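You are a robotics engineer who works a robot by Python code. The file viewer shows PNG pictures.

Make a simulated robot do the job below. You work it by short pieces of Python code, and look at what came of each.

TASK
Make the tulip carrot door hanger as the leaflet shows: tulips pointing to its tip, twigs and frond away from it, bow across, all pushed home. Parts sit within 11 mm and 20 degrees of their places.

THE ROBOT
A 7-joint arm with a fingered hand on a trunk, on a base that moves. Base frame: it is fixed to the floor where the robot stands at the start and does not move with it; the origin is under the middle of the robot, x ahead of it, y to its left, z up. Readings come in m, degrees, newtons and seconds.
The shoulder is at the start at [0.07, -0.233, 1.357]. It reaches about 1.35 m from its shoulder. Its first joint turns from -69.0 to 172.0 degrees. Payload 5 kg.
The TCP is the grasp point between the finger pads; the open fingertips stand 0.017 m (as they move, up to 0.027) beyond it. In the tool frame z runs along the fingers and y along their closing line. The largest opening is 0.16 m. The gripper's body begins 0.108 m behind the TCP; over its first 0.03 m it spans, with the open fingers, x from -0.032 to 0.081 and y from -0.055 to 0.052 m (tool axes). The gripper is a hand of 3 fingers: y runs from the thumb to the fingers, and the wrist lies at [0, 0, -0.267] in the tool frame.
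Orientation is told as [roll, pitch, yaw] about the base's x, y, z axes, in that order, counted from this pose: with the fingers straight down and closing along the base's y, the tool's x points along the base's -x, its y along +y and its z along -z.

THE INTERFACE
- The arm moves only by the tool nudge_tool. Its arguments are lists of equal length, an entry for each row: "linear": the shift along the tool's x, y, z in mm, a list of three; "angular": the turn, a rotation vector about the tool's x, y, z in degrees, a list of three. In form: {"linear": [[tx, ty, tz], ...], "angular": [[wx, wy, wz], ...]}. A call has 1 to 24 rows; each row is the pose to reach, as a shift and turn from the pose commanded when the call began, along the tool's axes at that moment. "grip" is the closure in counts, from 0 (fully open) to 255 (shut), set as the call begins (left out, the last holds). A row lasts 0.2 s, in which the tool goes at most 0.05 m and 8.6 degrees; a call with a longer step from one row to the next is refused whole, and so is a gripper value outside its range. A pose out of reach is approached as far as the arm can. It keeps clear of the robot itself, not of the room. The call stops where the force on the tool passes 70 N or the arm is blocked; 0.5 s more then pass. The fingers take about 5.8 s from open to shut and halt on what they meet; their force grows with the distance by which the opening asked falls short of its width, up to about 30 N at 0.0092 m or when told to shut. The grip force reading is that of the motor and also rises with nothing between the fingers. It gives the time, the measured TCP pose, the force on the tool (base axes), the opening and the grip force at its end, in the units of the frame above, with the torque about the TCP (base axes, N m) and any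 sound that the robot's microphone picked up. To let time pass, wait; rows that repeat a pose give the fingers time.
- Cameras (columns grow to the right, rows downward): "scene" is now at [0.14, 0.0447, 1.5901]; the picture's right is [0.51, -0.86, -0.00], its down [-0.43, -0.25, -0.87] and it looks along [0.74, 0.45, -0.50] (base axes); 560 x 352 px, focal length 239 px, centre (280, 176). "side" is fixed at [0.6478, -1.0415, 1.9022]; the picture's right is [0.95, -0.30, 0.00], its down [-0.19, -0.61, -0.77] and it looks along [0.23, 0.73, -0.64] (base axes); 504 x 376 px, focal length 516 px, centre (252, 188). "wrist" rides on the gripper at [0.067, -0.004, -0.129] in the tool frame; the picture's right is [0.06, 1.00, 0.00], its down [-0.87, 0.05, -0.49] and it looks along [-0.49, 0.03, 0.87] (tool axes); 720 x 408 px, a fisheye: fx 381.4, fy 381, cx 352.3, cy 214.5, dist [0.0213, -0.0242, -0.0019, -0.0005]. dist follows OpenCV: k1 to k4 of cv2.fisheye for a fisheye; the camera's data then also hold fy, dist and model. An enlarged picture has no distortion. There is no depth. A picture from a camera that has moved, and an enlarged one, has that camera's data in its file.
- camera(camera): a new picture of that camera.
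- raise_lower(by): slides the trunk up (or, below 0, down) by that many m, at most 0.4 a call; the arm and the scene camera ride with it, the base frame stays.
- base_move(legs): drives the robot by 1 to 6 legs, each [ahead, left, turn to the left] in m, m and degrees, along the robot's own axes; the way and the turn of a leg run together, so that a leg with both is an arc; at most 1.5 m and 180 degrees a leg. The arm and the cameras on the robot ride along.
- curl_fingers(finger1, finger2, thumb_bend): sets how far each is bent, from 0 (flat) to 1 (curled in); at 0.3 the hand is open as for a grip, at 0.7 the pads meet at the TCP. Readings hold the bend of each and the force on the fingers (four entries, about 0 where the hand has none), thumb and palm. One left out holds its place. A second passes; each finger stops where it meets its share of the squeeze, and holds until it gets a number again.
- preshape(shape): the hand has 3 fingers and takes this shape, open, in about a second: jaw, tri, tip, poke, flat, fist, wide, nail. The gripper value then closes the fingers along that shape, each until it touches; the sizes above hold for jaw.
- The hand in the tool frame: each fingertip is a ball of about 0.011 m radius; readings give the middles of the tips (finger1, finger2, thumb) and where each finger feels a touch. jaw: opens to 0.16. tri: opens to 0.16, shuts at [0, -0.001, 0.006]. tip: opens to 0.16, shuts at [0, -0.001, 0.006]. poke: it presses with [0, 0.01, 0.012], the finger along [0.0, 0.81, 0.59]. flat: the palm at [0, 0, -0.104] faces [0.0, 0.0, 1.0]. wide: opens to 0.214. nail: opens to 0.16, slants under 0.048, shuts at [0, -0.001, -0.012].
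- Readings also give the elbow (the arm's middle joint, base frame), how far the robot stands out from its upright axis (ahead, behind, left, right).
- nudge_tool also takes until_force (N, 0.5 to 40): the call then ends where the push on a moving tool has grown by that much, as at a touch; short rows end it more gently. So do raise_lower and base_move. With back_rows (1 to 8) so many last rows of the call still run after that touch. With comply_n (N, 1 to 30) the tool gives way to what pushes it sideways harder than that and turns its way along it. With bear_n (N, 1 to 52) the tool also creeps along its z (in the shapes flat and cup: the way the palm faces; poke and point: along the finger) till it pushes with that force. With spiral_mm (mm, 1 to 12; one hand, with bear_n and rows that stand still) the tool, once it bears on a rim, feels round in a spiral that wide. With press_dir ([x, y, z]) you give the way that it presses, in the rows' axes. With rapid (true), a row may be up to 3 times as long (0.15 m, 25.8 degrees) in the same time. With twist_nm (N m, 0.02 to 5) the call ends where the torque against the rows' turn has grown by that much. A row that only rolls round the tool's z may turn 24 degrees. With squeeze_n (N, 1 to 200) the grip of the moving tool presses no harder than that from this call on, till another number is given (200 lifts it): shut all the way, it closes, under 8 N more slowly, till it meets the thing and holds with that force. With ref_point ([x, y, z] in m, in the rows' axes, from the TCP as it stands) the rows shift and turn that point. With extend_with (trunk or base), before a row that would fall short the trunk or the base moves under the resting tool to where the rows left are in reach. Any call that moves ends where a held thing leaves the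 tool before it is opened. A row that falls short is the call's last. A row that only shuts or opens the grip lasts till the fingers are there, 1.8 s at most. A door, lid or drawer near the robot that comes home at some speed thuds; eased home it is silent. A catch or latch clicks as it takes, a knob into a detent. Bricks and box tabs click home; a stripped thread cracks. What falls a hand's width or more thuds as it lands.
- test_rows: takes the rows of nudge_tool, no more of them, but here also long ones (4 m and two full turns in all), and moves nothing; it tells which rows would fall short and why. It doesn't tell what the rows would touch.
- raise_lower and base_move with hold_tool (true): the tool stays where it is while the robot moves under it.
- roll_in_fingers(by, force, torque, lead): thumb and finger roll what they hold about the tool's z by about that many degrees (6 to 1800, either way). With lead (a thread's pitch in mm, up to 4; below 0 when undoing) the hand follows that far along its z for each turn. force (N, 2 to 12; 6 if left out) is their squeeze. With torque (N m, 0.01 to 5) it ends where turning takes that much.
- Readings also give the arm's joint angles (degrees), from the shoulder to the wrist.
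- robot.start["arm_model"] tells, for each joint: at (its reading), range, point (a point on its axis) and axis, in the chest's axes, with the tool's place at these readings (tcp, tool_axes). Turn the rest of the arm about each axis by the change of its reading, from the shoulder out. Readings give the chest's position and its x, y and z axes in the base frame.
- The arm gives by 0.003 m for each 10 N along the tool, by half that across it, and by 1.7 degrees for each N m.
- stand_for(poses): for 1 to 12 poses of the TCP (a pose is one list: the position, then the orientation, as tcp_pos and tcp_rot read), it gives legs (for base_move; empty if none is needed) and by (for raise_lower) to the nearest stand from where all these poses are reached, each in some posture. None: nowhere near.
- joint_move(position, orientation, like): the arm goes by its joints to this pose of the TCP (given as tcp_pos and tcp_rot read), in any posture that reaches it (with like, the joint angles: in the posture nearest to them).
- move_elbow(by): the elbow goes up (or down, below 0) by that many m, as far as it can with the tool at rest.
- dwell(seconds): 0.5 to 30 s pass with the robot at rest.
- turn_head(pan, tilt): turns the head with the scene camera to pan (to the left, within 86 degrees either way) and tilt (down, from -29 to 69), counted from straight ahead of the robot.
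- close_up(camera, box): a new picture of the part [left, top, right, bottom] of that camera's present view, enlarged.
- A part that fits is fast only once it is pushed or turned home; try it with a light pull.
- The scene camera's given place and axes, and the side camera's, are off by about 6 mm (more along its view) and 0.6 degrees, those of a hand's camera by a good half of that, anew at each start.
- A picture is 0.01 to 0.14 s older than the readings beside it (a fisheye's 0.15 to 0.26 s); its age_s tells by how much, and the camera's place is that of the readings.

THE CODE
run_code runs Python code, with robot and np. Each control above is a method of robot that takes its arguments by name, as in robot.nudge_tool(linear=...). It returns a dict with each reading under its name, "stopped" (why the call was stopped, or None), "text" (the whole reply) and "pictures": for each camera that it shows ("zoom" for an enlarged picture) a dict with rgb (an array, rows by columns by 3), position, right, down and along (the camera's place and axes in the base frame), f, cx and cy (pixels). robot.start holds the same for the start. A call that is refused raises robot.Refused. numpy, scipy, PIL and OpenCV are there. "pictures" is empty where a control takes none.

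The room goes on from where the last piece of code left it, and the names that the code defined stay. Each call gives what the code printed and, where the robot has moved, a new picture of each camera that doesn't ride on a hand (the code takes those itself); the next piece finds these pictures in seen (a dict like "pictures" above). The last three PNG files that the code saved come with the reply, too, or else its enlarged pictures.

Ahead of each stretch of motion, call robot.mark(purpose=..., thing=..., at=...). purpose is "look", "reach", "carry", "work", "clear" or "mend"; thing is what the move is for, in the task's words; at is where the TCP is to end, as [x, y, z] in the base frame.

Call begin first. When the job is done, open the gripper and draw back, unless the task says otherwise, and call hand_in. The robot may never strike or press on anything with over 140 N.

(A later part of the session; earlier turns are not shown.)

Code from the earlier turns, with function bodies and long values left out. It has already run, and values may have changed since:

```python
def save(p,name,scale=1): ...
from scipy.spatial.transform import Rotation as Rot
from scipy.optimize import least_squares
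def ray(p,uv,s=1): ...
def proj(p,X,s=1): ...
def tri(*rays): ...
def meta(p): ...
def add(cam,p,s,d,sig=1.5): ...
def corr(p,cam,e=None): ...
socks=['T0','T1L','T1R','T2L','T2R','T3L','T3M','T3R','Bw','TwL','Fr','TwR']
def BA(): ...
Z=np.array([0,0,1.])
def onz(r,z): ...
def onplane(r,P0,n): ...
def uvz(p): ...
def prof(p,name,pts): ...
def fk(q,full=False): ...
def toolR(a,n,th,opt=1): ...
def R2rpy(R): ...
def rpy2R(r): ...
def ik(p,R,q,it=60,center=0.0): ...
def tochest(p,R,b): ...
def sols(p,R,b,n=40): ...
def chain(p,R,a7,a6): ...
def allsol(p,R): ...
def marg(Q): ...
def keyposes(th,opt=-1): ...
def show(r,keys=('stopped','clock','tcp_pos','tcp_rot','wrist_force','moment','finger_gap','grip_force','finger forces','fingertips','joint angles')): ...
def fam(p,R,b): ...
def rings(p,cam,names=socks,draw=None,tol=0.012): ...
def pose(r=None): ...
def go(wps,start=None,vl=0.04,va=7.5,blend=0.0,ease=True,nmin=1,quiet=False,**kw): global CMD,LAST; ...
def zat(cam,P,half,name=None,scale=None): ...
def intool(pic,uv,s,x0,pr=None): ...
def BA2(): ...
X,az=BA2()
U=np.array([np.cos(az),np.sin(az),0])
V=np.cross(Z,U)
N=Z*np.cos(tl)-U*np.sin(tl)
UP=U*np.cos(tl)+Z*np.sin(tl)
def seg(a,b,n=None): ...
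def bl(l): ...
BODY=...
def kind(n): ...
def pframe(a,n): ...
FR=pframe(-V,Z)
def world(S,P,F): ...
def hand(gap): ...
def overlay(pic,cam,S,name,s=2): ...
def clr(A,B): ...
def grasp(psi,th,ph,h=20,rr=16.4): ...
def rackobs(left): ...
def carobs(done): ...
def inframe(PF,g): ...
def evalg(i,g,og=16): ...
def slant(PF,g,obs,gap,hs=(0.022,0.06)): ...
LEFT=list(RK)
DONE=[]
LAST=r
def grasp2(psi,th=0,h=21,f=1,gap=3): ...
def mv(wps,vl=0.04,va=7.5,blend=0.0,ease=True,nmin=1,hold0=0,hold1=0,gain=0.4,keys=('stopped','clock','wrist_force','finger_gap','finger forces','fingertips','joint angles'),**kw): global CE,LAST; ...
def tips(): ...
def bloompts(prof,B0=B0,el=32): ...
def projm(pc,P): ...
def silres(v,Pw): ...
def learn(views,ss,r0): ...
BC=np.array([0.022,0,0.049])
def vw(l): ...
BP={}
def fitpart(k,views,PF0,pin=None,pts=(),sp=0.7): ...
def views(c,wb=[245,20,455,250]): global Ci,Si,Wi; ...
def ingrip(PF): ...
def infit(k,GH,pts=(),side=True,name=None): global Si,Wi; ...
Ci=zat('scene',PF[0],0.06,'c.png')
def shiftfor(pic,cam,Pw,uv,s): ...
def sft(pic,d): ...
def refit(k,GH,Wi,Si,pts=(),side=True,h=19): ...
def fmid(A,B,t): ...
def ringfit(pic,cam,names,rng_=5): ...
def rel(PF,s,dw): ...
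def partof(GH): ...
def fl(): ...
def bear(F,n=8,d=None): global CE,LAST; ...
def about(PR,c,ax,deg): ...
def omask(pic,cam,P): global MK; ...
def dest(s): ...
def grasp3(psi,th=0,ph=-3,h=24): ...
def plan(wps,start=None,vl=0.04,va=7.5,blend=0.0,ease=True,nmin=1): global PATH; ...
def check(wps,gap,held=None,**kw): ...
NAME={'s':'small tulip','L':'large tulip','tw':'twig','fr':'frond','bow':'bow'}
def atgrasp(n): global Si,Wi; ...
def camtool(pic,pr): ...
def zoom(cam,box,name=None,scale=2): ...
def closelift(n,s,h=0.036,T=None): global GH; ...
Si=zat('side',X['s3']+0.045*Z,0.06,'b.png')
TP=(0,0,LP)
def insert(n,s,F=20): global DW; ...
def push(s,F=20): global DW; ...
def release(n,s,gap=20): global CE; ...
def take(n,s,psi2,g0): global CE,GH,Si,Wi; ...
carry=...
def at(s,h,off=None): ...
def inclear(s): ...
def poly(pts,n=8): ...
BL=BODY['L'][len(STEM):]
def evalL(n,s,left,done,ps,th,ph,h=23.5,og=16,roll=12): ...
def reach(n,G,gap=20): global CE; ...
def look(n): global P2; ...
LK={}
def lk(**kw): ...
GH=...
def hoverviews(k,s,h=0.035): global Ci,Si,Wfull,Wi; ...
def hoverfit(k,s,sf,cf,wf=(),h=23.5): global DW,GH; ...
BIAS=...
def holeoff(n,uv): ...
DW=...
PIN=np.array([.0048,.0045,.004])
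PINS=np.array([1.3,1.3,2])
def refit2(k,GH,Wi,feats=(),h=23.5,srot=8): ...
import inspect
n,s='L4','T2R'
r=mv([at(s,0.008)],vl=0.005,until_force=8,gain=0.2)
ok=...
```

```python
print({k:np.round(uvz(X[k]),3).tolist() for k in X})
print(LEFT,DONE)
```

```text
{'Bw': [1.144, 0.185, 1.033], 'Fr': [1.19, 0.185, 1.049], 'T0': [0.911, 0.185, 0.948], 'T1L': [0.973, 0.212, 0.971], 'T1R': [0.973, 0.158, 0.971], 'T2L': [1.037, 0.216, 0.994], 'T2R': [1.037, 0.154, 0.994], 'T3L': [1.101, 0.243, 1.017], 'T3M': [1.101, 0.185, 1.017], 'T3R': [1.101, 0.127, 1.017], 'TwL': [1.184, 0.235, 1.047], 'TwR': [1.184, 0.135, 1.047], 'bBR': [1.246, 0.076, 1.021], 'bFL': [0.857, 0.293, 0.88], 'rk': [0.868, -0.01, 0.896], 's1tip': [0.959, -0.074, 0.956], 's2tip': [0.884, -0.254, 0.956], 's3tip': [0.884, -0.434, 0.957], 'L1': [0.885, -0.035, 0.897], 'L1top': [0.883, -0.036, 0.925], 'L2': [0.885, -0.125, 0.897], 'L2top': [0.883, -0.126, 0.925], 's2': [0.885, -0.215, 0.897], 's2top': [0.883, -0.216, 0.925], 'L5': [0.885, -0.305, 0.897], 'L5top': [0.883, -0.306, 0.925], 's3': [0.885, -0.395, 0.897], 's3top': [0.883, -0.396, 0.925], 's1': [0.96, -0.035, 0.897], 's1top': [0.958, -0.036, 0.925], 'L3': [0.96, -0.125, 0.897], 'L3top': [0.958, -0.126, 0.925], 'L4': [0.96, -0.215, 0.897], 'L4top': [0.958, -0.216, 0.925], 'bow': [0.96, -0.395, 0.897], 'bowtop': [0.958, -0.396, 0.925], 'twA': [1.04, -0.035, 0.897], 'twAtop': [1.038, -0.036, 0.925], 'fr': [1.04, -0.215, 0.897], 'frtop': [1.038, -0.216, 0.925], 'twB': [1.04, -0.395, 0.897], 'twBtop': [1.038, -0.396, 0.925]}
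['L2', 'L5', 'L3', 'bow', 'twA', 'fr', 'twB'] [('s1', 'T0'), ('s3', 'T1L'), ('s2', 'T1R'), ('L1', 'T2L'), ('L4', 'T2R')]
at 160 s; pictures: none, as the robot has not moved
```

```python
import itertools
def best(n,s,left,done,PS,TH,PH,k=6):
    out=[]
    for ps,th,ph in itertools.product(PS,TH,PH):
        e=evalL(n,s,left,done,ps,th,ph);g2=grasp3(ps+12,th+1,ph-3,23.5)
        low=world(hand(1),*g2[:2]);low=(low[:,2]-low[:,3]).min()
        out.append((min(e.min(),4)-0.05*abs(th)-0.05*abs(ph+3),ps,th,ph,e.tolist(),round(low,1)))
    out.sort(reverse=True);print(n,s,left,[d[1] for d in done[5:]])
    for o in out[:k]: print('   ',o[1:])
rest=['bow','twA','fr','twB']
best('L2','T3M',['L3','L5']+rest,DONE,[5,10,15,20,25],[0,4,8,12],[-8,-3,2,7])
best('L3','T3L',['L5']+rest,DONE+[('L2','T3M')],[0,10,20,30,40],[0,5,10,15,20],[0,5,10,15,20,25],10)
best('L3','T3L',['L5','L2']+rest,DONE,[0,10,20,30,40],[0,5,10,15,20],[0,5,10,15,20,25])
best('L3','T3L',['L5']+rest,DONE+[('L2','T3R')],[0,10,20,30,40],[0,5,10,15,20],[0,5,10,15,20,25],10)
best('L5','T3R',rest,DONE+[('L2','T3M'),('L3','T3L')],[5,10,15,20,25],[0,4,8,12],[-8,-3,2,7])
best('L5','T3M',rest,DONE+[('L2','T3R'),('L3','T3L')],[5,10,15,20,25],[0,4,8,12],[-8,-3,2,7])
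```

```text
L2 T3M ['L3', 'L5', 'bow', 'twA', 'fr', 'twB'] []
    (10, 0, 2, [3.1, 3.3, 45.7], np.float64(10.0))
    (10, 4, 7, [3.5, 9.5, 47.9], np.float64(7.5))
    (15, 8, 7, [3.6, 7.9, 45.9], np.float64(6.0))
    (5, 0, 7, [3.2, 10.7, 49.7], np.float64(9.0))
    (10, 0, 7, [3.1, 8.3, 47.0], np.float64(9.0))
    (10, 4, 2, [2.8, 4.6, 46.7], np.float64(8.5))
L3 T3L ['L5', 'bow', 'twA', 'fr', 'twB'] ['T3M']
    (0, 5, 20, [3.5, 9.5, 5.7], np.float64(4.8))
    (10, 15, 25, [3.6, 12.1, 6.8], np.float64(0.7))
    (10, 15, 20, [3.3, 6.3, 3.3], np.float64(1.4))
    (0, 5, 25, [3.0, 15.1, 8.8], np.float64(4.1))
    (0, 0, 20, [2.5, 9.7, 4.2], np.float64(6.7))
    (0, 10, 25, [3.2, 15.7, 10.2], np.float64(2.4))
    (0, 5, 15, [3.0, 3.7, 2.3], np.float64(5.7))
    (0, 10, 20, [2.8, 10.3, 7.2], np.float64(3.1))
    (0, 10, 15, [2.3, 4.6, 3.9], np.float64(3.9))
    (10, 10, 20, [3.0, 6.7, 2.4], np.float64(3.1))
L3 T3L ['L5', 'L2', 'bow', 'twA', 'fr', 'twB'] []
    (10, 15, 20, [3.3, 3.4, 51.3], np.float64(1.4))
    (20, 20, 25, [3.1, 7.3, 48.5], np.float64(-0.8))
    (10, 20, 25, [2.9, 3.3, 52.4], np.float64(-0.8))
    (10, 20, 20, [2.6, 5.6, 51.5], np.float64(-0.1))
    (20, 15, 20, [2.0, 3.1, 47.3], np.float64(1.4))
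    (10, 5, 15, [2.5, 1.1, 49.8], np.float64(5.7))
L3 T3L ['L5', 'bow', 'twA', 'fr', 'twB'] ['T3R']
    (0, 0, 15, [3.6, 3.7, 46.7], np.float64(7.5))
    (0, 5, 20, [3.5, 9.5, 53.0], np.float64(4.8))
    (0, 5, 15, [3.0, 3.7, 46.9], np.float64(5.7))
    (10, 15, 25, [3.6, 12.1, 52.1], np.float64(0.7))
    (10, 15, 20, [3.3, 6.3, 49.2], np.float64(1.4))
    (10, 10, 20, [3.0, 6.7, 49.9], np.float64(3.1))
    (0, 5, 25, [3.0, 15.1, 55.0], np.float64(4.1))
    (0, 0, 20, [2.5, 9.7, 52.7], np.float64(6.7))
    (0, 10, 25, [3.2, 15.7, 55.5], np.float64(2.4))
    (0, 10, 20, [2.8, 10.3, 53.3], np.float64(3.1))
L5 T3R ['bow', 'twA', 'fr', 'twB'] ['T3M', 'T3L']
    (20, 4, -3, [3.6, 6.3, 12.5], np.float64(9.6))
    (15, 4, 2, [3.6, 14.1, 9.0], np.float64(8.5))
    (20, 0, -3, [3.0, 5.6, 10.8], np.float64(10.2))
    (15, 0, -3, [3.0, 8.1, 7.9], np.float64(10.2))
    (25, 12, -3, [3.5, 4.8, 18.2], np.float64(6.6))
    (20, 8, -3, [3.3, 7.1, 14.1], np.float64(8.1))
L5 T3M ['bow', 'twA', 'fr', 'twB'] ['T3R', 'T3L']
    (5, 12, 7, [1.9, 26.7, -4.4], np.float64(4.6))
    (5, 8, 7, [2.4, 25.4, -5.5], np.float64(6.0))
    (5, 4, 7, [2.8, 23.9, -6.8], np.float64(7.5))
    (5, 0, 7, [3.2, 22.4, -8.1], np.float64(9.0))
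    (10, 12, 7, [2.6, 23.5, -7.6], np.float64(4.6))
    (5, 12, 2, [1.3, 23.3, -8.2], np.float64(5.6))
at 160 s; pictures: none, as the robot has not moved
```

```python
def dzp(g):
    a=g[1]@(np.array([14.7,14.5,6])-np.array([0.6,-9,3.5]));return a[2]
def tab(n,s,left,done,PS,TH,PH,k=8):
    out=[]
    for ps,th,ph in itertools.product(PS,TH,PH):
        e=evalL(n,s,left,done,ps,th,ph);g=grasp3(ps,th,ph,23.5)
        low=world(hand(16),*g[:2]);low=(low[:,2]-low[:,3]).min()
        out.append((min(e[0]+1,e[1],e[2],low+2,3)-0.3*abs(dzp(g)),ps,th,ph,e.tolist(),round(float(low),1),round(float(dzp(g)),1)))
    out.sort(reverse=True);print(n,s,left,[d[1] for d in done[5:]])
    for o in out[:k]: print('   ',o[1:])
tab('L2','T3L',['L3','L5']+rest,DONE,[8,12,16,20],[2,6,10],[-3,0,3,6],4)
tab('L3','T3M',['L5']+rest,DONE+[('L2','T3L')],[-5,0,5,10,15,30],[8,12,16,20],[6,9,12,15,18])
tab('L3','T3L',['L5','L2']+rest,DONE,[-5,0,5,10,15,30],[8,12,16,20],[6,9,12,15,18])
tab('L3','T3L',['L5']+rest,DONE+[('L2','T3M')],[-5,0,5,10,15,30],[8,12,16,20],[6,9,12,15,18])
```

```text
L2 T3L ['L3', 'L5', 'bow', 'twA', 'fr', 'twB'] []
    (12, 10, 0, [2.3, 3.2, 46.4], 6.5, -0.0)
    (8, 6, 0, [2.0, 4.7, 48.1], 7.9, -1.0)
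    (8, 10, 0, [1.7, 6.3, 48.7], 6.5, -0.0)
    (16, 10, 3, [3.2, 3.7, 44.8], 5.5, -1.2)
L3 T3M ['L5', 'bow', 'twA', 'fr', 'twB'] ['T3L']
    (0, 20, 6, [0.4, 1.5, 4.9], 1.2, 0.2)
    (0, 20, 9, [0.6, 3.8, 4.0], 0.3, -1.0)
    (0, 20, 12, [0.8, 6.3, 3.2], -0.5, -2.1)
    (5, 20, 12, [1.5, 2.0, 6.6], -0.5, -2.1)
    (0, 16, 12, [1.3, 3.9, 1.8], 0.7, -3.2)
    (5, 12, 15, [2.7, 2.4, 3.4], 1.1, -5.4)
    (10, 8, 18, [2.8, 4.9, 4.8], 1.7, -7.6)
    (5, 16, 15, [2.2, 3.4, 4.8], -0.2, -4.3)
L3 T3L ['L5', 'L2', 'bow', 'twA', 'fr', 'twB'] []
    (0, 20, 6, [0.4, 1.5, 53.5], 1.2, 0.2)
    (0, 20, 9, [0.6, 3.8, 53.9], 0.3, -1.0)
    (0, 20, 12, [0.8, 2.5, 54.3], -0.5, -2.1)
    (5, 20, 12, [1.5, 2.0, 52.3], -0.5, -2.1)
    (-5, 20, 9, [0.0, 1.5, 55.9], 0.3, -1.0)
    (-5, 16, 6, [-0.1, 2.7, 55.6], 2.5, -0.9)
    (5, 16, 15, [2.2, 2.4, 52.6], -0.2, -4.3)
    (-5, 20, 6, [-0.4, 2.5, 55.5], 1.2, 0.2)
L3 T3L ['L5', 'bow', 'twA', 'fr', 'twB'] ['T3M']
    (0, 12, 15, [2.1, 5.2, 4.5], 1.1, -5.4)
    (0, 16, 12, [1.3, 3.9, 3.8], 0.7, -3.2)
    (0, 20, 6, [0.4, 1.5, 1.4], 1.2, 0.2)
    (0, 20, 9, [0.6, 3.8, 3.2], 0.3, -1.0)
    (-5, 8, 12, [1.7, 3.4, 4.2], 3.4, -5.3)
    (0, 8, 15, [2.6, 4.1, 3.3], 2.5, -6.5)
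    (-5, 8, 15, [2.0, 6.7, 6.1], 2.5, -6.5)
    (-5, 12, 12, [1.2, 5.5, 5.7], 2.0, -4.2)
at 160 s; pictures: none, as the robot has not moved
```

```python
n,s='L3','T3L'
for a in [(0,17,10),(0,17,11),(0,16,11),(2,18,11),(-2,16,10)]: print(a,evalL(n,s,[x for x in LEFT if x!=n],DONE,*a,og=18),round(dzp(grasp3(*a)),1))
G=grasp3(0,17,11,24)
print(BIAS)
if reach(n,G,18): look(n)
```

```text
(0, 17, 10) [ 1.   2.3 53.8] -2.1
(0, 17, 11) [ 1.1  1.7 54. ] -2.5
(0, 16, 11) [ 1.2  1.2 53.9] -2.8
(2, 18, 11) [ 1.2  2.1 53.1] -2.2
(-2, 16, 10) [ 0.9  0.6 54.7] -2.4
[ 0.0016  0.0002 -0.0015]
  slant [[-18.0, -13.0, 22.0], [-18.0, -13.0, 60.0]] clear [1.8, 3.1, 12.9]
  path clearance [27, 31, 28, 29, 34, 43, 53, 56, 59, 66, 77, 91, 97, 87, 78, 71, 63, 44, 21, 13, 10, 6, 3, 2] every row is in reach
stopped=None; clock=165.8; wrist_force=[-0.1, 0.1, 0.5]; finger_gap=0.0177; finger forces=[0.0, 0.8, 0.0, 0.0, 0.1, 0.0]; fingertips=[[0.0147, 0.0193, 0.0059], [-0.0149, 0.0187, 0.0065], [0.0002, -0.0212, 0.0048]]; joint angles=[92.8, 24.2, -128.1, 99.5, -68.0, -17.7, -10.7]
  rows 24 err mm(uvz) [ 2.  -2.1  0.9] deg [0.  0.  0.2]
  > touch: [-, [-0.021, 0.0167, 0.0194], -]
  part offset u,v [4.1 0.6] rms 1.0102543317665158
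to go [ 2.1018  2.7066 -0.8713]
at 166 s; pictures: scene, side, b.png, a.png
```

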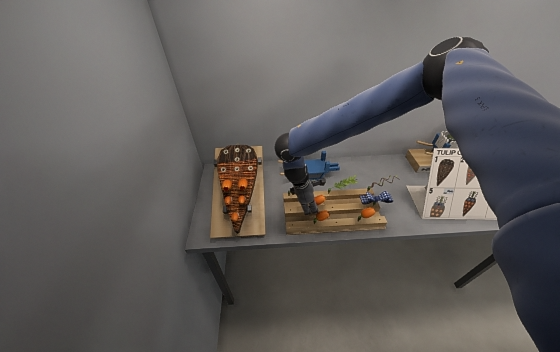

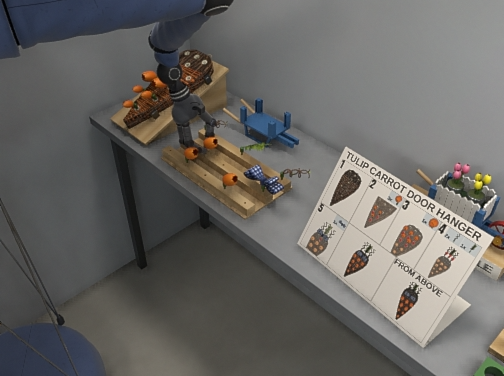

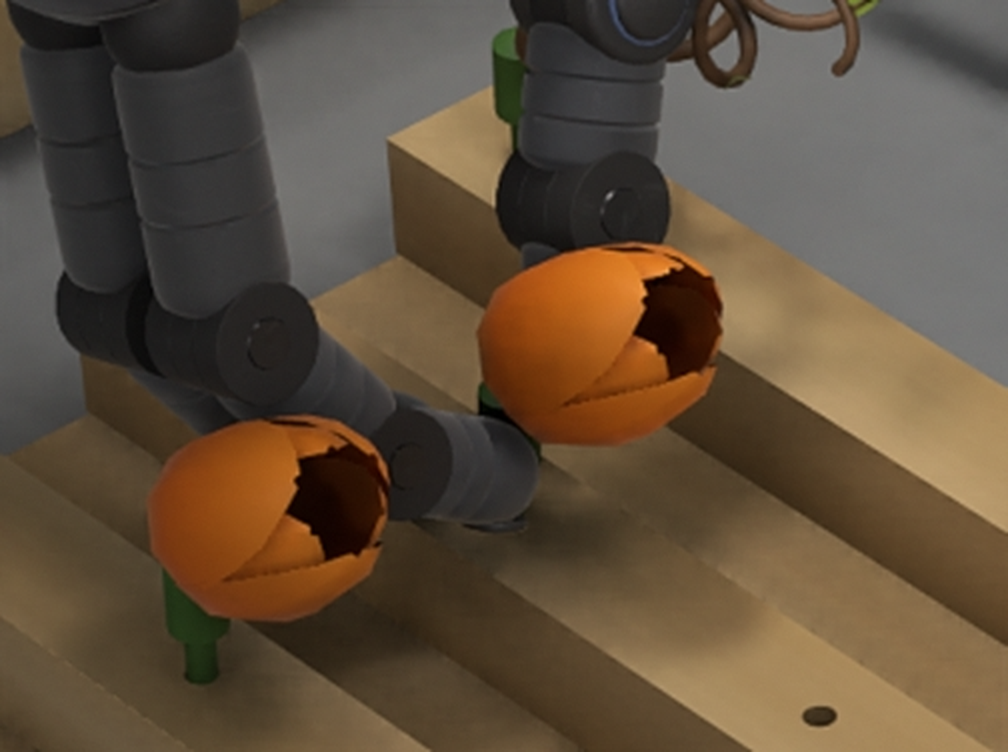

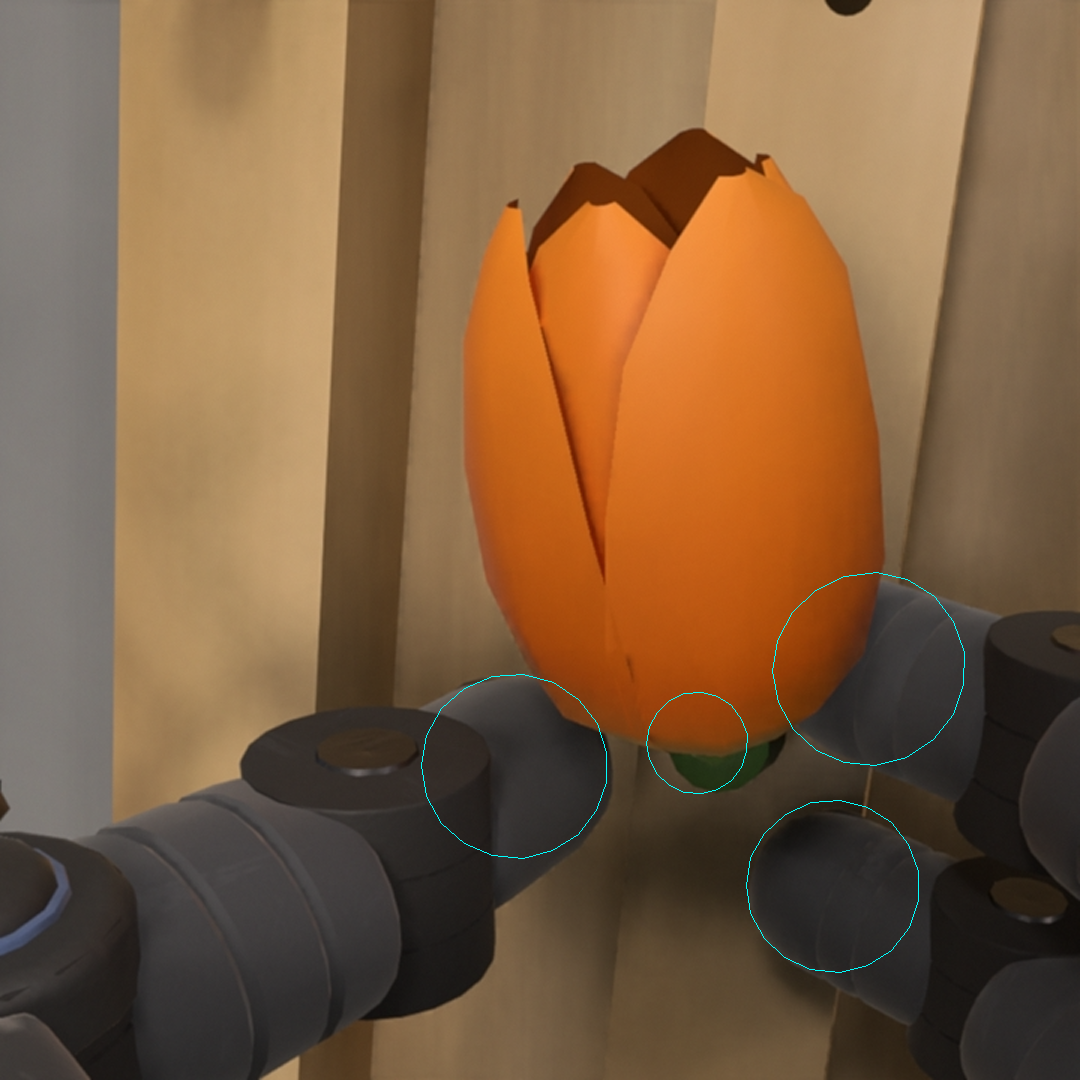

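```python
Wi=zat('wrist',X[n]+0.02*Z,0.03,'a.png')
Wc=Wi
Wi=zat('wrist',X['L4'],0.02,'b.png');Wh=Wi
print(proj(corr(Wc,'wrist'),X[n]+0.028*Z,1.5),proj(corr(Wc,'wrist'),X[n]+0.010*Z,1.5),proj(corr(Wh,'wrist'),X['L4'],1.5))
```

```text
[507.4261 565.6858] [550.3563 530.5199] [533.3987  92.4488]
at 166 s; pictures: a.png, b.png
```

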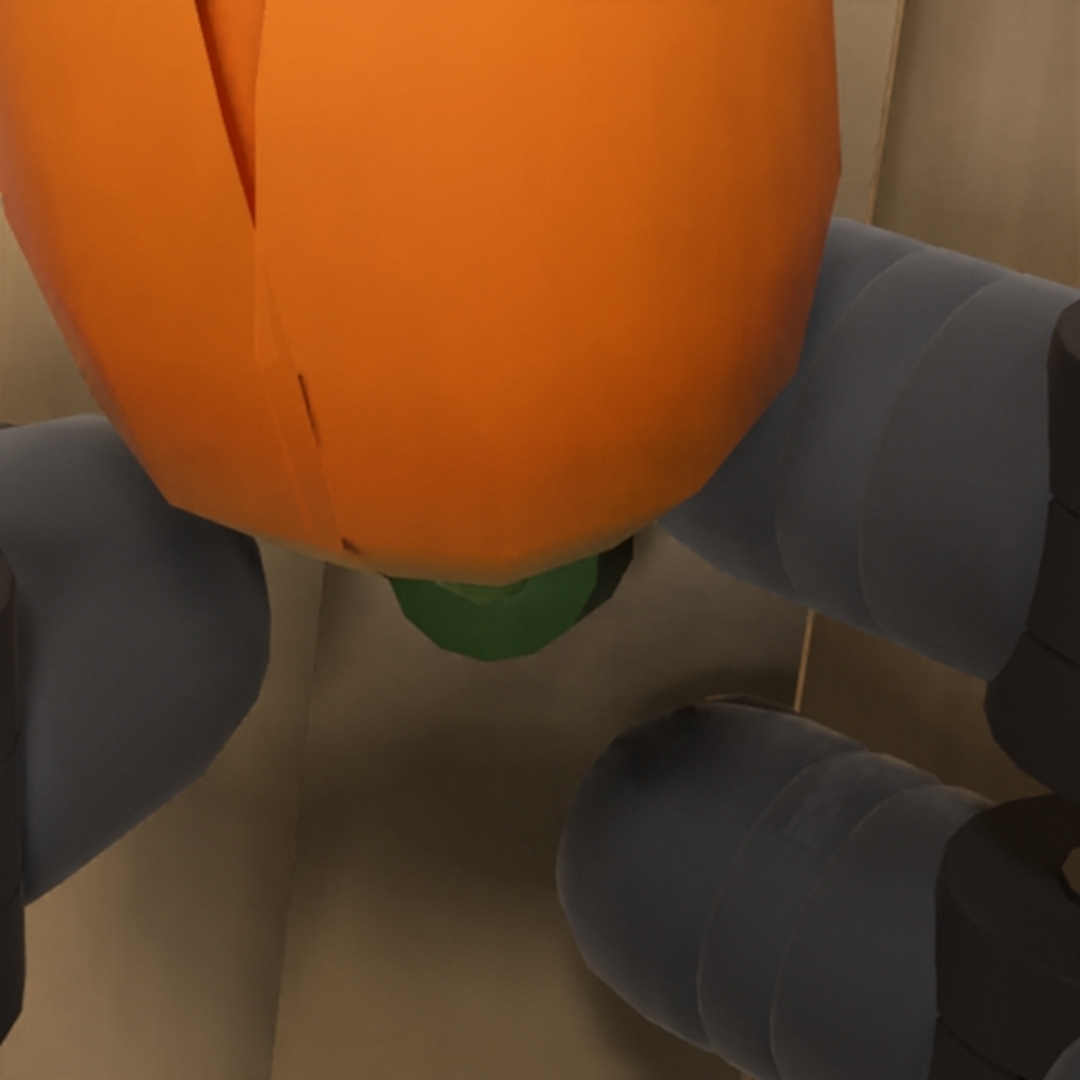

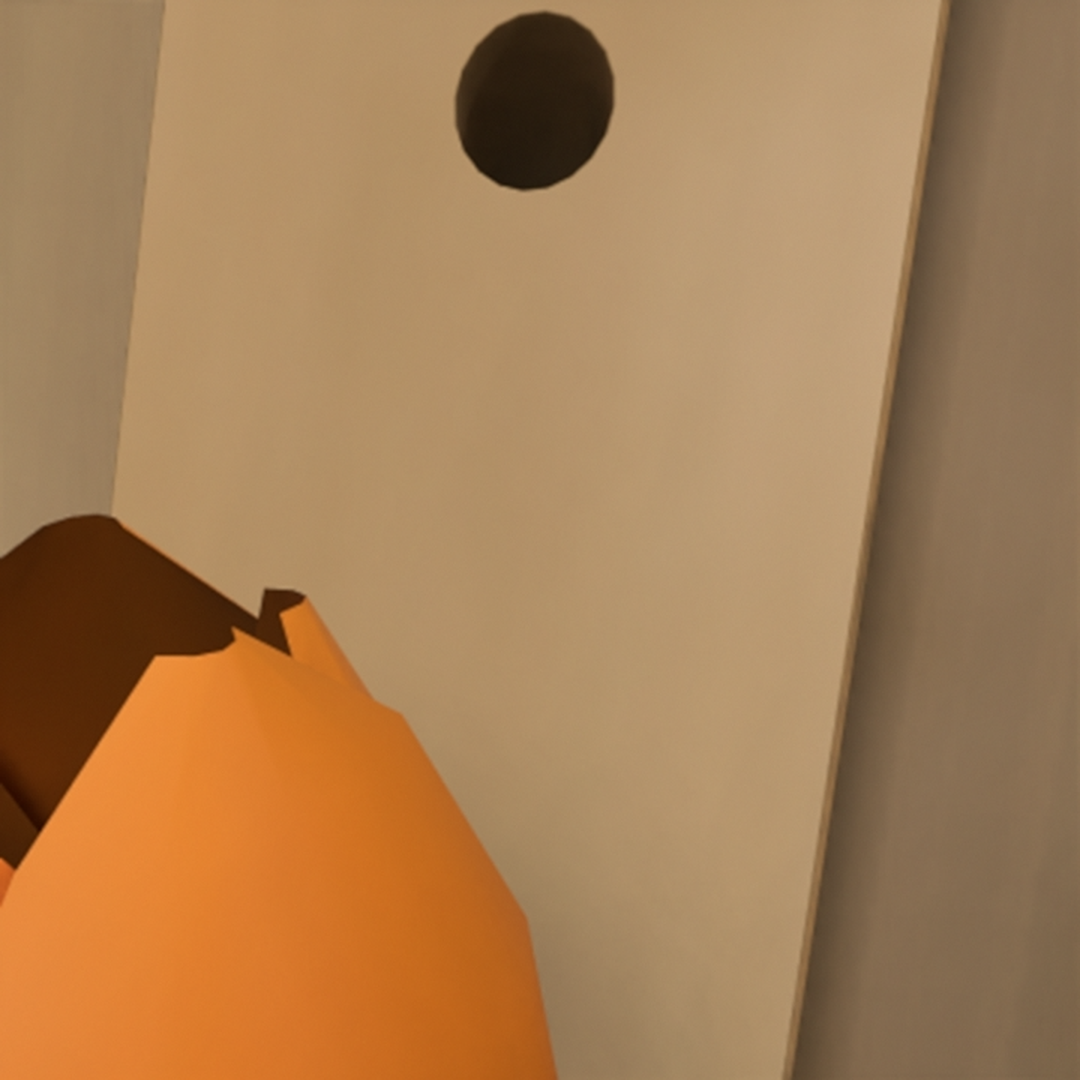

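```python
P2=X[n]+0.0007*U-0.0004*V
HG=24
ok=take(n,s,None,grasp3(17,17,6,24));print(ok)
```

```text
stopped=None; clock=167.9; wrist_force=[-0.2, -1.5, 1.9]; finger_gap=0.0011; finger forces=[16.7, 0.0, 0.0, 0.0, 23.6, 0.0]; fingertips=[[0.0153, 0.0144, 0.0056], [-0.0147, 0.0013, 0.0024], [-0.001, -0.0088, 0.0031]]; joint angles=[92.7, 23.9, -128.1, 99.4, -68.2, -17.7, -10.5]
  rows 5 err mm(uvz) [ 0.3  0.1 -0.7] deg [0.  0.3 0.2]
  > mean force: [-0.1, -0.63, 0.24]
  > touch: [[0.0091, 0.0103, 0.0054], -, [0.0009, -0.002, 0.0028]]
  give way [-0.4 -0.6  0. ]
stopped=None; clock=170.0; wrist_force=[0.9, 0.7, -1.0]; finger_gap=0.0006; finger forces=[15.8, 0.1, 0.1, 0.0, 24.8, 0.1]; fingertips=[[0.0147, 0.013, 0.0069], [-0.0147, 0.0013, 0.0024], [-0.001, -0.0088, 0.0031]]; joint angles=[95.2, 25.0, -126.8, 102.0, -70.4, -16.4, -9.6]
  rows 9 err mm(uvz) [-1.2  0.5 -2.2] deg [0.1 0.1 0.2]
  > touch: [[0.0085, 0.0089, 0.0051], -, [0.0006, -0.0029, 0.0028]]
  fit [-3.6 -1.5 -0.8 -0.  -0.5 -1.7] rms 0.24 tips [[8.5, -10.7, 23.7], [-2.1, 14.3, 25.0]] psi,th,ph [15.3 16.6  5.9]
True
at 170 s; pictures: scene, side, a.png, b.png
```

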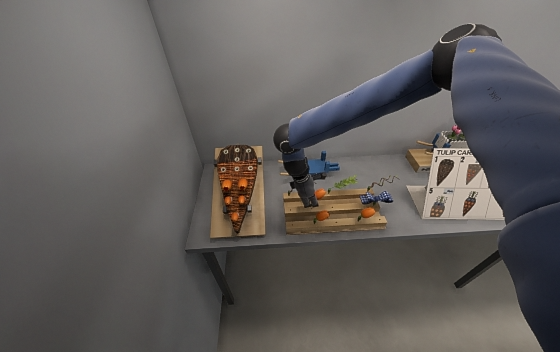

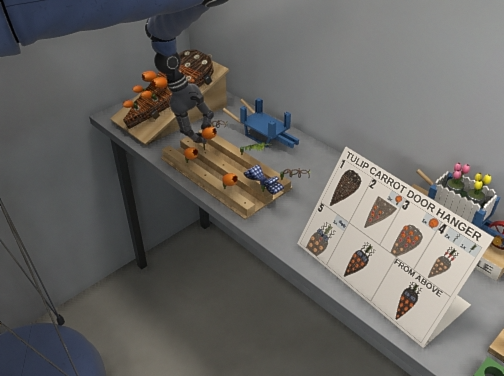

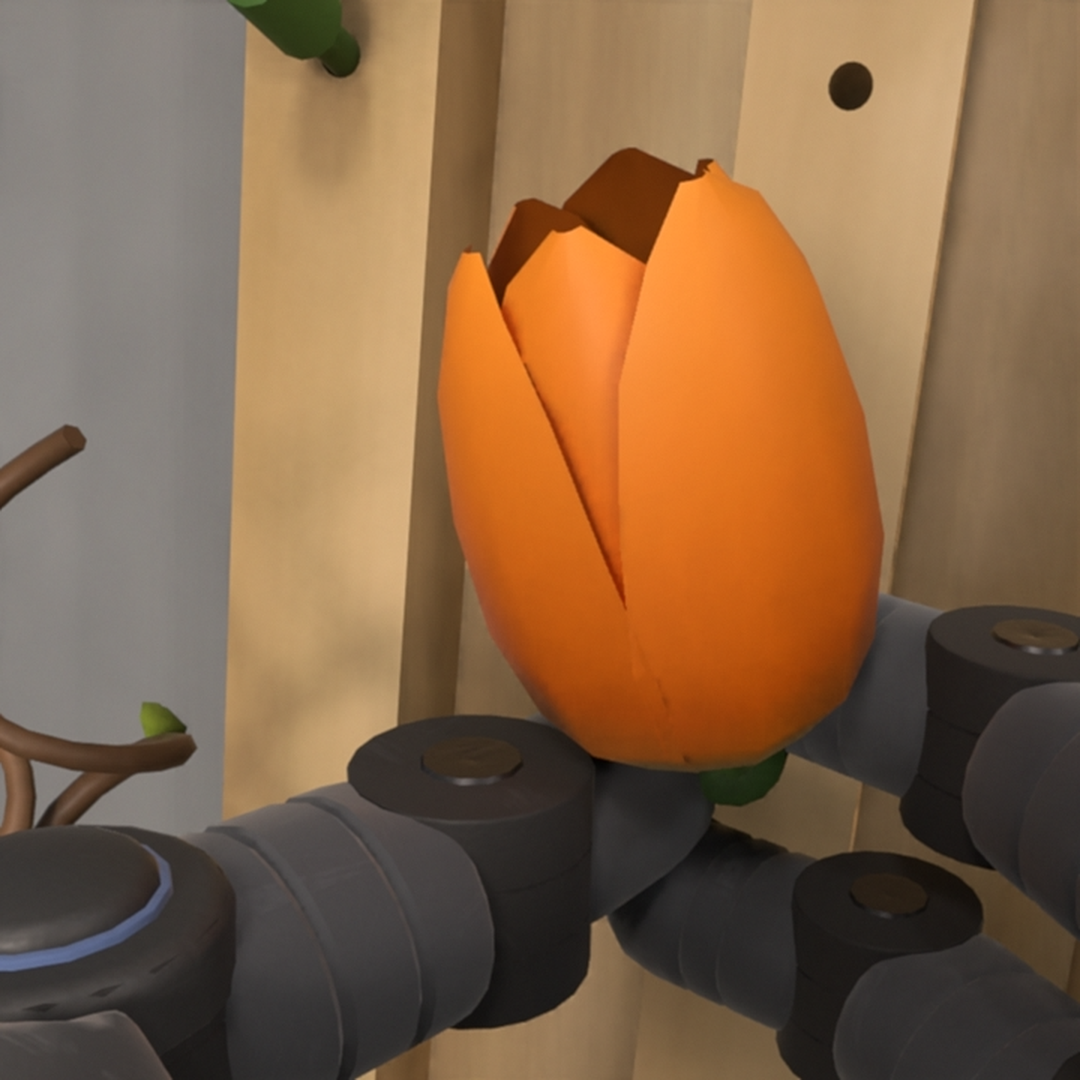

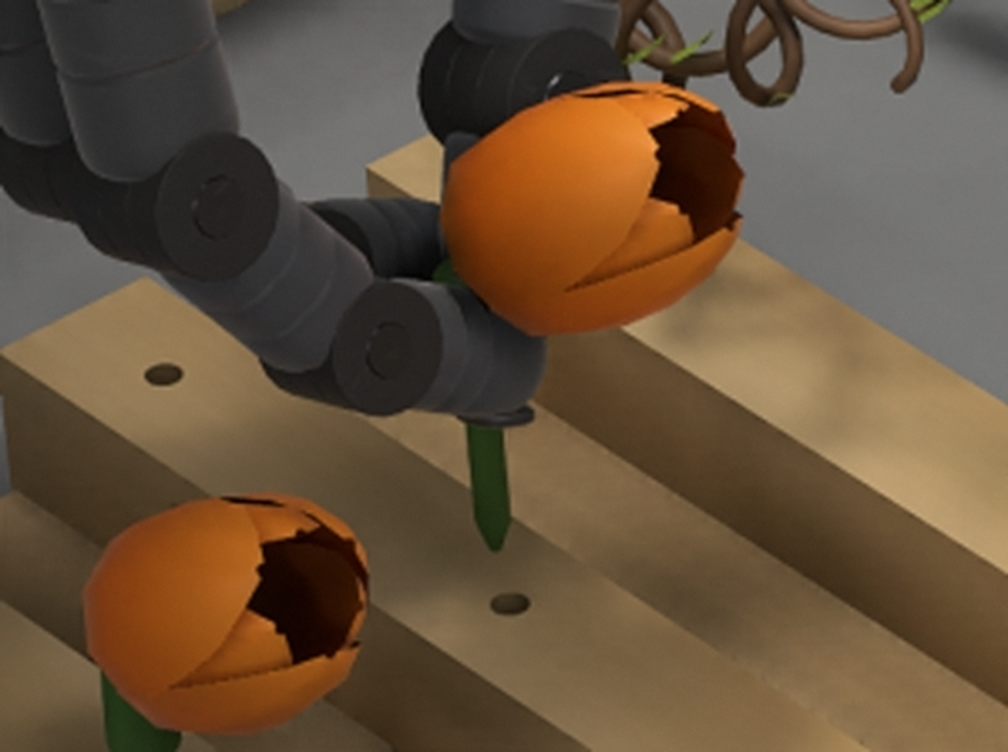

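```python
PF=partof(GH)
for k,q in LK.items(): print(k,np.round(q,1),np.round(proj(corr(Wi,'wrist'),PF[0]+PF[1]@np.array(q)/1000,1.5)))
print('TP',proj(corr(Si,'side'),PF[0]+PF[1]@np.array(TP)/1000,2),'hole',proj(corr(Si,'side'),X[n],2))
print(socks)
```

```text
notch [18.3  3.4 66.7] [626. 611.]
mid [44.1  2.  75.1] [562. 246.]
left [45.9 10.2 70.4] [463. 259.]
right [46.1 -8.  73.8] [697. 190.]
bot [54.6 -1.5 57.8] [618. 155.]
TP [517.6399 573.5371] hole [519.5797 596.8875]
['T0', 'T1L', 'T1R', 'T2L', 'T2R', 'T3L', 'T3M', 'T3R', 'Bw', 'TwL', 'Fr', 'TwR']
at 170 s; pictures: none, as the robot has not moved
```

```python
ds=onz(ray(corr(Si,'side'),(510,604),2),X[n][2])-P2;print(uvz(ds)*1000)
S_=sft(Si,-ds)
wf=lk(notch=(625,608),mid=(568,230),left=(470,250),right=(700,178),bot=(630,149))
GH,PF=refit2(None,GH,Wi,[(S_,'side',(496,551),2,TP),(S_,'side',(486,440),2,'peg')]+[(Wi,'wrist',uv,1.5,q) for uv,q in wf],h=24)
print('tilt',np.degrees(Rot.from_matrix(FR.T@PF[1]).as_rotvec()))
LEFT.remove(n);DW=0.0018*UP-0.0005*V;YAW=0
print(carry(n,s,1.06))
```

```text
[-3.0803 -0.0219  0.    ]
  fit [-1.1  0.5  2.1  0.1  2.  -1.3 -1.9 -0.6 -1.7] rms 0.57 tips [[9.9, -10.9, 21.9], [-1.3, 13.8, 22.8]] psi,th,ph [14.1 18.5  6.3]
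tilt [ 4.7859  0.8274 15.4215]
  path clearance [24, 41, 50, 55, 60, 75, 93, 100, 81, 65, 55, 40, 33, 38, 50, 47, 37, 24, 15] every row is in reach
stopped=None; clock=174.7; wrist_force=[-0.7, -0.4, -0.6]; finger_gap=0.0003; finger forces=[16.7, 0.0, 0.0, 0.0, 25.0, 0.0]; fingertips=[[0.0146, 0.0128, 0.0047], [-0.0148, 0.0, 0.003], [-0.001, -0.0088, 0.0031]]; joint angles=[96.6, -1.7, -115.1, 62.3, -71.9, 16.0, 83.3]
  rows 20 err mm(uvz) [-4.3  3.3 -0.3] deg [ 0.3 -0.1  0.2]
  > touch: [[0.01, 0.0086, 0.0047], -, [0.0012, -0.0023, 0.0027]]
True
at 175 s; pictures: scene, side, a.png, b.png, c.png
```

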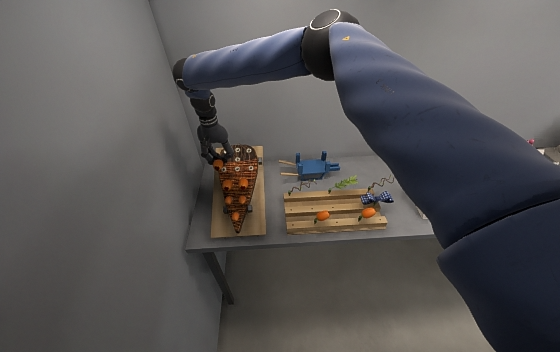

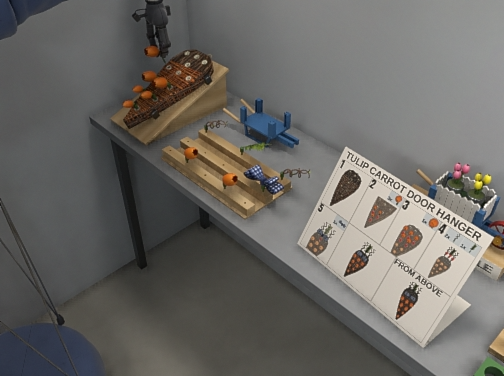

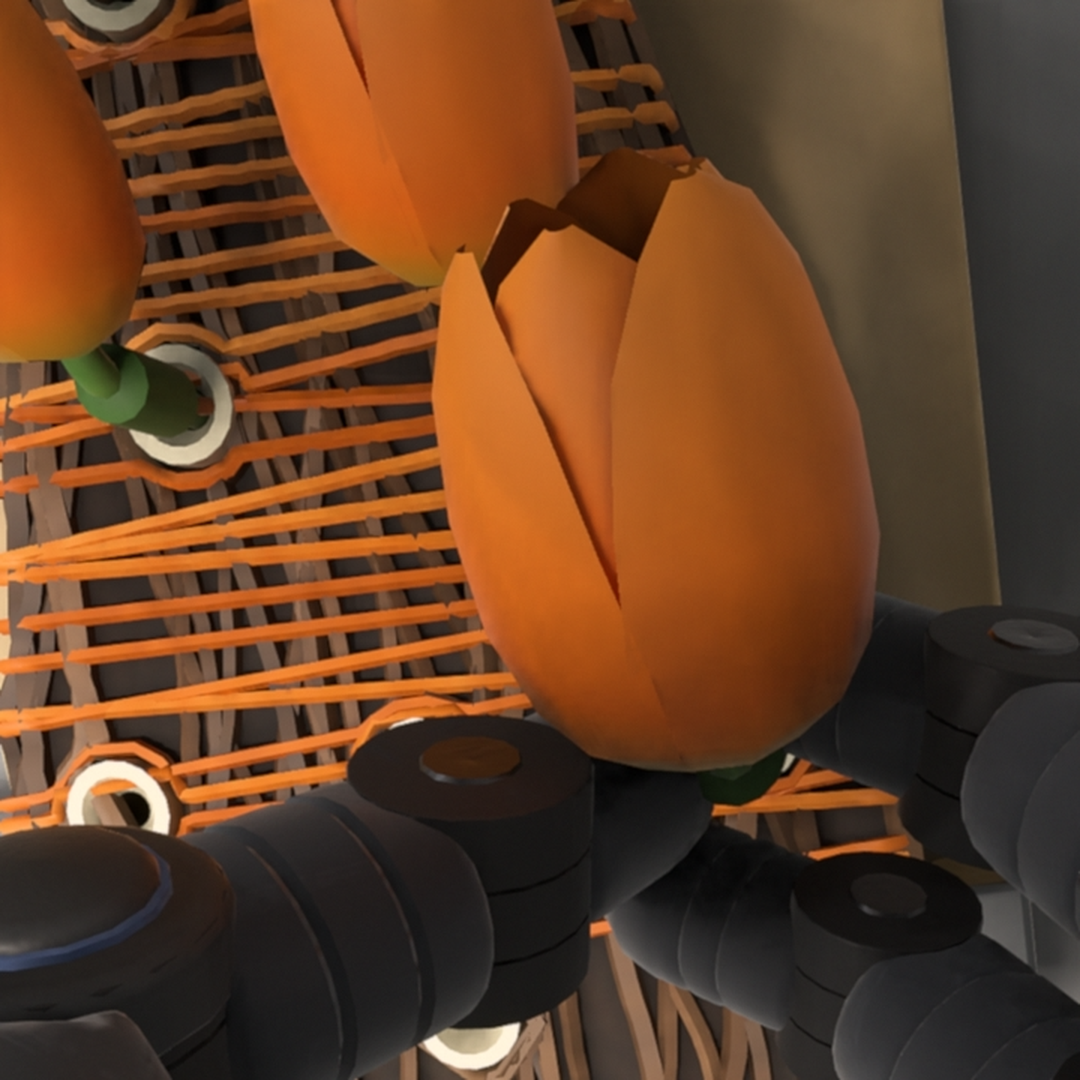

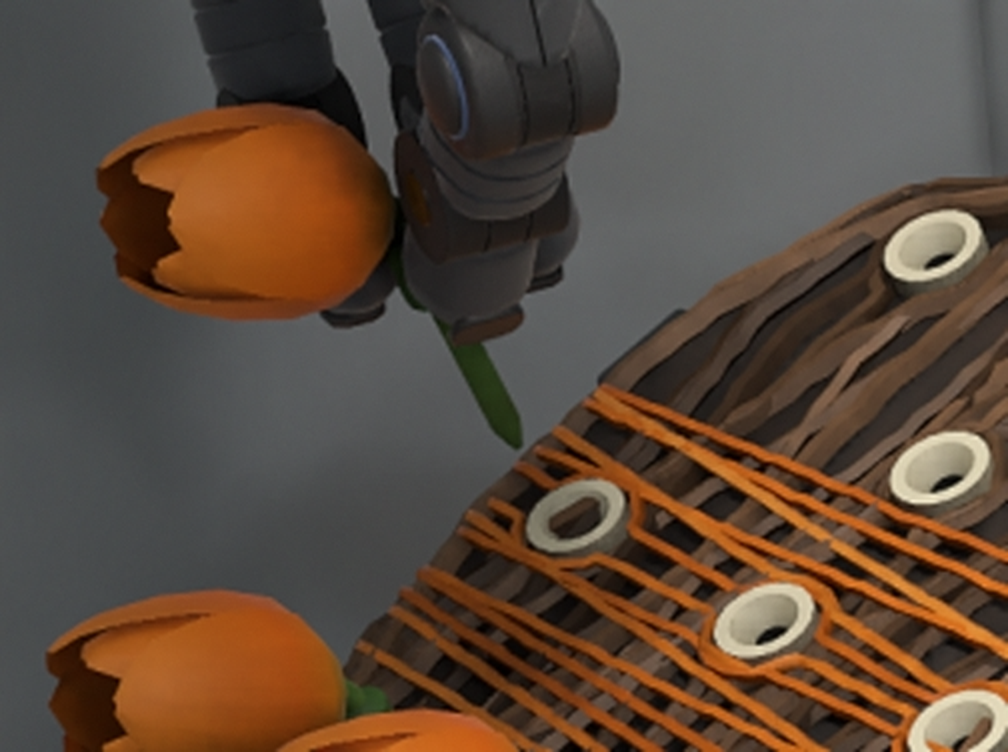

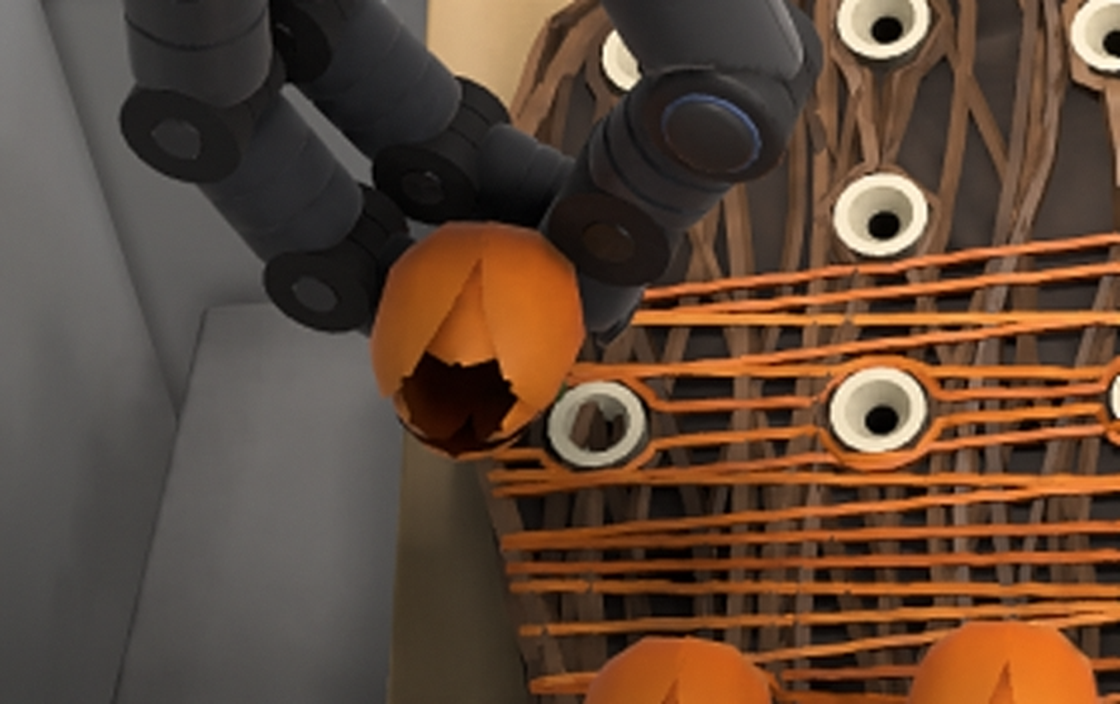

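```python
print('wrist',uvz(pose()[0]+pose()[1]@[0,0,-0.267]))
ok=hoverfit('L',s,[((518,446),TP),((468,352),'peg')],lk(notch=(481,259)),lk(notch=(620,606),mid=(558,229),left=(463,250),right=(692,176),bot=(620,149)),h=24)
print(ok);inclear(s)
PF=partof(GH);print(proj(corr(Ci,'scene'),PF[0]+PF[1]@np.array(TP)/1000,2),proj(corr(Ci,'scene'),X[s]+DW,2))
```

```text
wrist [1.0751 0.2502 1.3514]
  ring wrist ['T0', 'T1L', 'T1R', 'T2L', 'T2R', 'T3L', 'T3M', 'T3R', 'Bw', 'TwL', 'Fr', 'TwR'] up,v -1.0 -0.5 peak 4.7
  ring scene ['T0', 'T1L', 'T1R', 'T2L', 'T2R', 'T3L', 'T3M', 'T3R', 'Bw', 'TwL', 'Fr', 'TwR'] up,v 0.0 0.75 peak 5.0
  fit [ 0.2 -0.9 -0.8 -1.4  0.5  0.8 -0.4  1.3  0.5  0.6 -0.4 -0.8] rms 0.38 tips [[8.8, -10.0, 24.6], [-1.2, 14.7, 23.9]] psi,th,ph [15.4 18.6  7.9]
   seen minus fit side [  0   0 -30] [0.2 0.6 0.9]
   seen minus fit scene [18.  3. 67.] [-0.4 -1.5 -0.6]
  DW [ 0.2  0.3 -0.7]
  point off socket (up,v,n) [-2.2  4.4 16.1] rot [-1.   0.5  0.7]
True
  yaw 0 clear on the way down [61.1, 58.8, 55.7, 52.5, 50.6, 50.1] opened 48.0
[561.435  398.9302] [599.1042 423.0876]
at 175 s; pictures: none, as the robot has not moved
```

```python
DW=DW+0.0005*UP-0.0003*V
ok=insert(n,s,18);print(ok)
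print(LAST['text'])
_=zat('side',X[s]+0.03*N,0.06,'b.png');_=zat('scene',X[s]+0.03*N,0.06,'c.png')
```

```text
stopped=None; clock=177.5; wrist_force=[-0.3, 0.5, -0.2]; finger_gap=0.0004; finger forces=[17.3, 0.0, 0.0, 0.1, 25.6, 0.0]; fingertips=[[0.0146, 0.0128, 0.0047], [-0.0148, 0.0, 0.003], [-0.001, -0.0088, 0.0031]]; joint angles=[93.3, -4.0, -117.0, 55.6, -71.2, 16.2, 80.6]
  rows 11 err mm(uvz) [ 1.1 -0.1 -0. ] deg [-0.1 -0.2 -0.1]
  > touch: [[0.01, 0.0094, 0.0048], -, [0.0011, -0.0029, 0.003]]
  force up,v,n [-0.1  0.6 -0.2] mean [-0.1  0.6 -0.2] moment [-0.03, -0.02, 0.0]
  point off socket (up,v,n) [  1.3   0.  -30.4] rot [-0.1  0.2  0. ]
stopped=stopped in row 8: the force on the tool changed by as much as was asked; the commanded pose now lies on the row's line, as far along as the tool got; clock=179.5; wrist_force=[-1.2, -2.0, 3.7]; finger_gap=0.0004; finger forces=[14.6, 0.0, 0.0, 0.1, 28.8, 0.0]; fingertips=[[0.0145, 0.0132, 0.0072], [-0.0147, -0.0008, 0.001], [-0.001, -0.0088, 0.0031]]; joint angles=[92.8, -4.6, -117.2, 54.3, -71.3, 16.1, 80.0]
  rows 9 err mm(uvz) [-2.5  0.3 11.5] deg [-0.  -0.4 -0. ]
  > touch: [[0.0087, 0.008, 0.005], -, [-0.0002, -0.0023, 0.0034]]
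  > heard: snap
  > stopped in row 8: the force on the tool changed by as much as was asked; the commanded pose now lies on the row's line, as far along as the tool got
  force up,v,n [-0.6 -1.3  4.1] mean [-0.6 -1.3  4.1] moment [-0.02, -0.15, -0.03]
  point off socket (up,v,n) [  1.9   0.3 -37.3] rot [0.  0.4 0.1]
True
clock: 179.5
tcp_pos: [0.8812, 0.7004, 1.0361]
tcp_rot: [-2.6, -1.1, 11.8]
wrist_force: [-1.2, -2.0, 3.7]
moment: [-0.02, -0.15, -0.03]
finger_gap: 0.0004
grip_force: 30.2
shape: tip
bend: [0.69, 0.75, 0.71]
finger forces: [14.6, 0.0, 0.0, 0.1, 28.8, 0.0]
fingertips: [[0.0145, 0.0132, 0.0072], [-0.0147, -0.0008, 0.001], [-0.001, -0.0088, 0.0031]]
touch: [[0.0087, 0.008, 0.005], -, [-0.0002, -0.0023, 0.0034]]
joint angles: [92.8, -4.6, -117.2, 54.3, -71.3, 16.1, 80.0]
elbow: [0.7727, 0.3141, 1.5321]
joints allow a turn about the tool's z of: [100.0, -270.0]
trunk travel left (down, up): [-0.913, 0.027]
robot x, y, heading: [0.1535, 0.1188, 31.0]
stands out: [0.978, 0.28, 0.28, 0.31]
chest position: [0.1622, 0.1282, 1.522]
chest axes: [[0.8579, 0.5138, -0.0053], [-0.5138, 0.8579, 0.0014], [0.0053, 0.0015, 1.0]]
head pan, tilt: [-7.9, 45.0]
heard: snap
stopped in row 8: the force on the tool changed by as much as was asked; the commanded pose now lies on the row's line, as far along as the tool got
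at 180 s; pictures: scene, side, b.png, c.png
```

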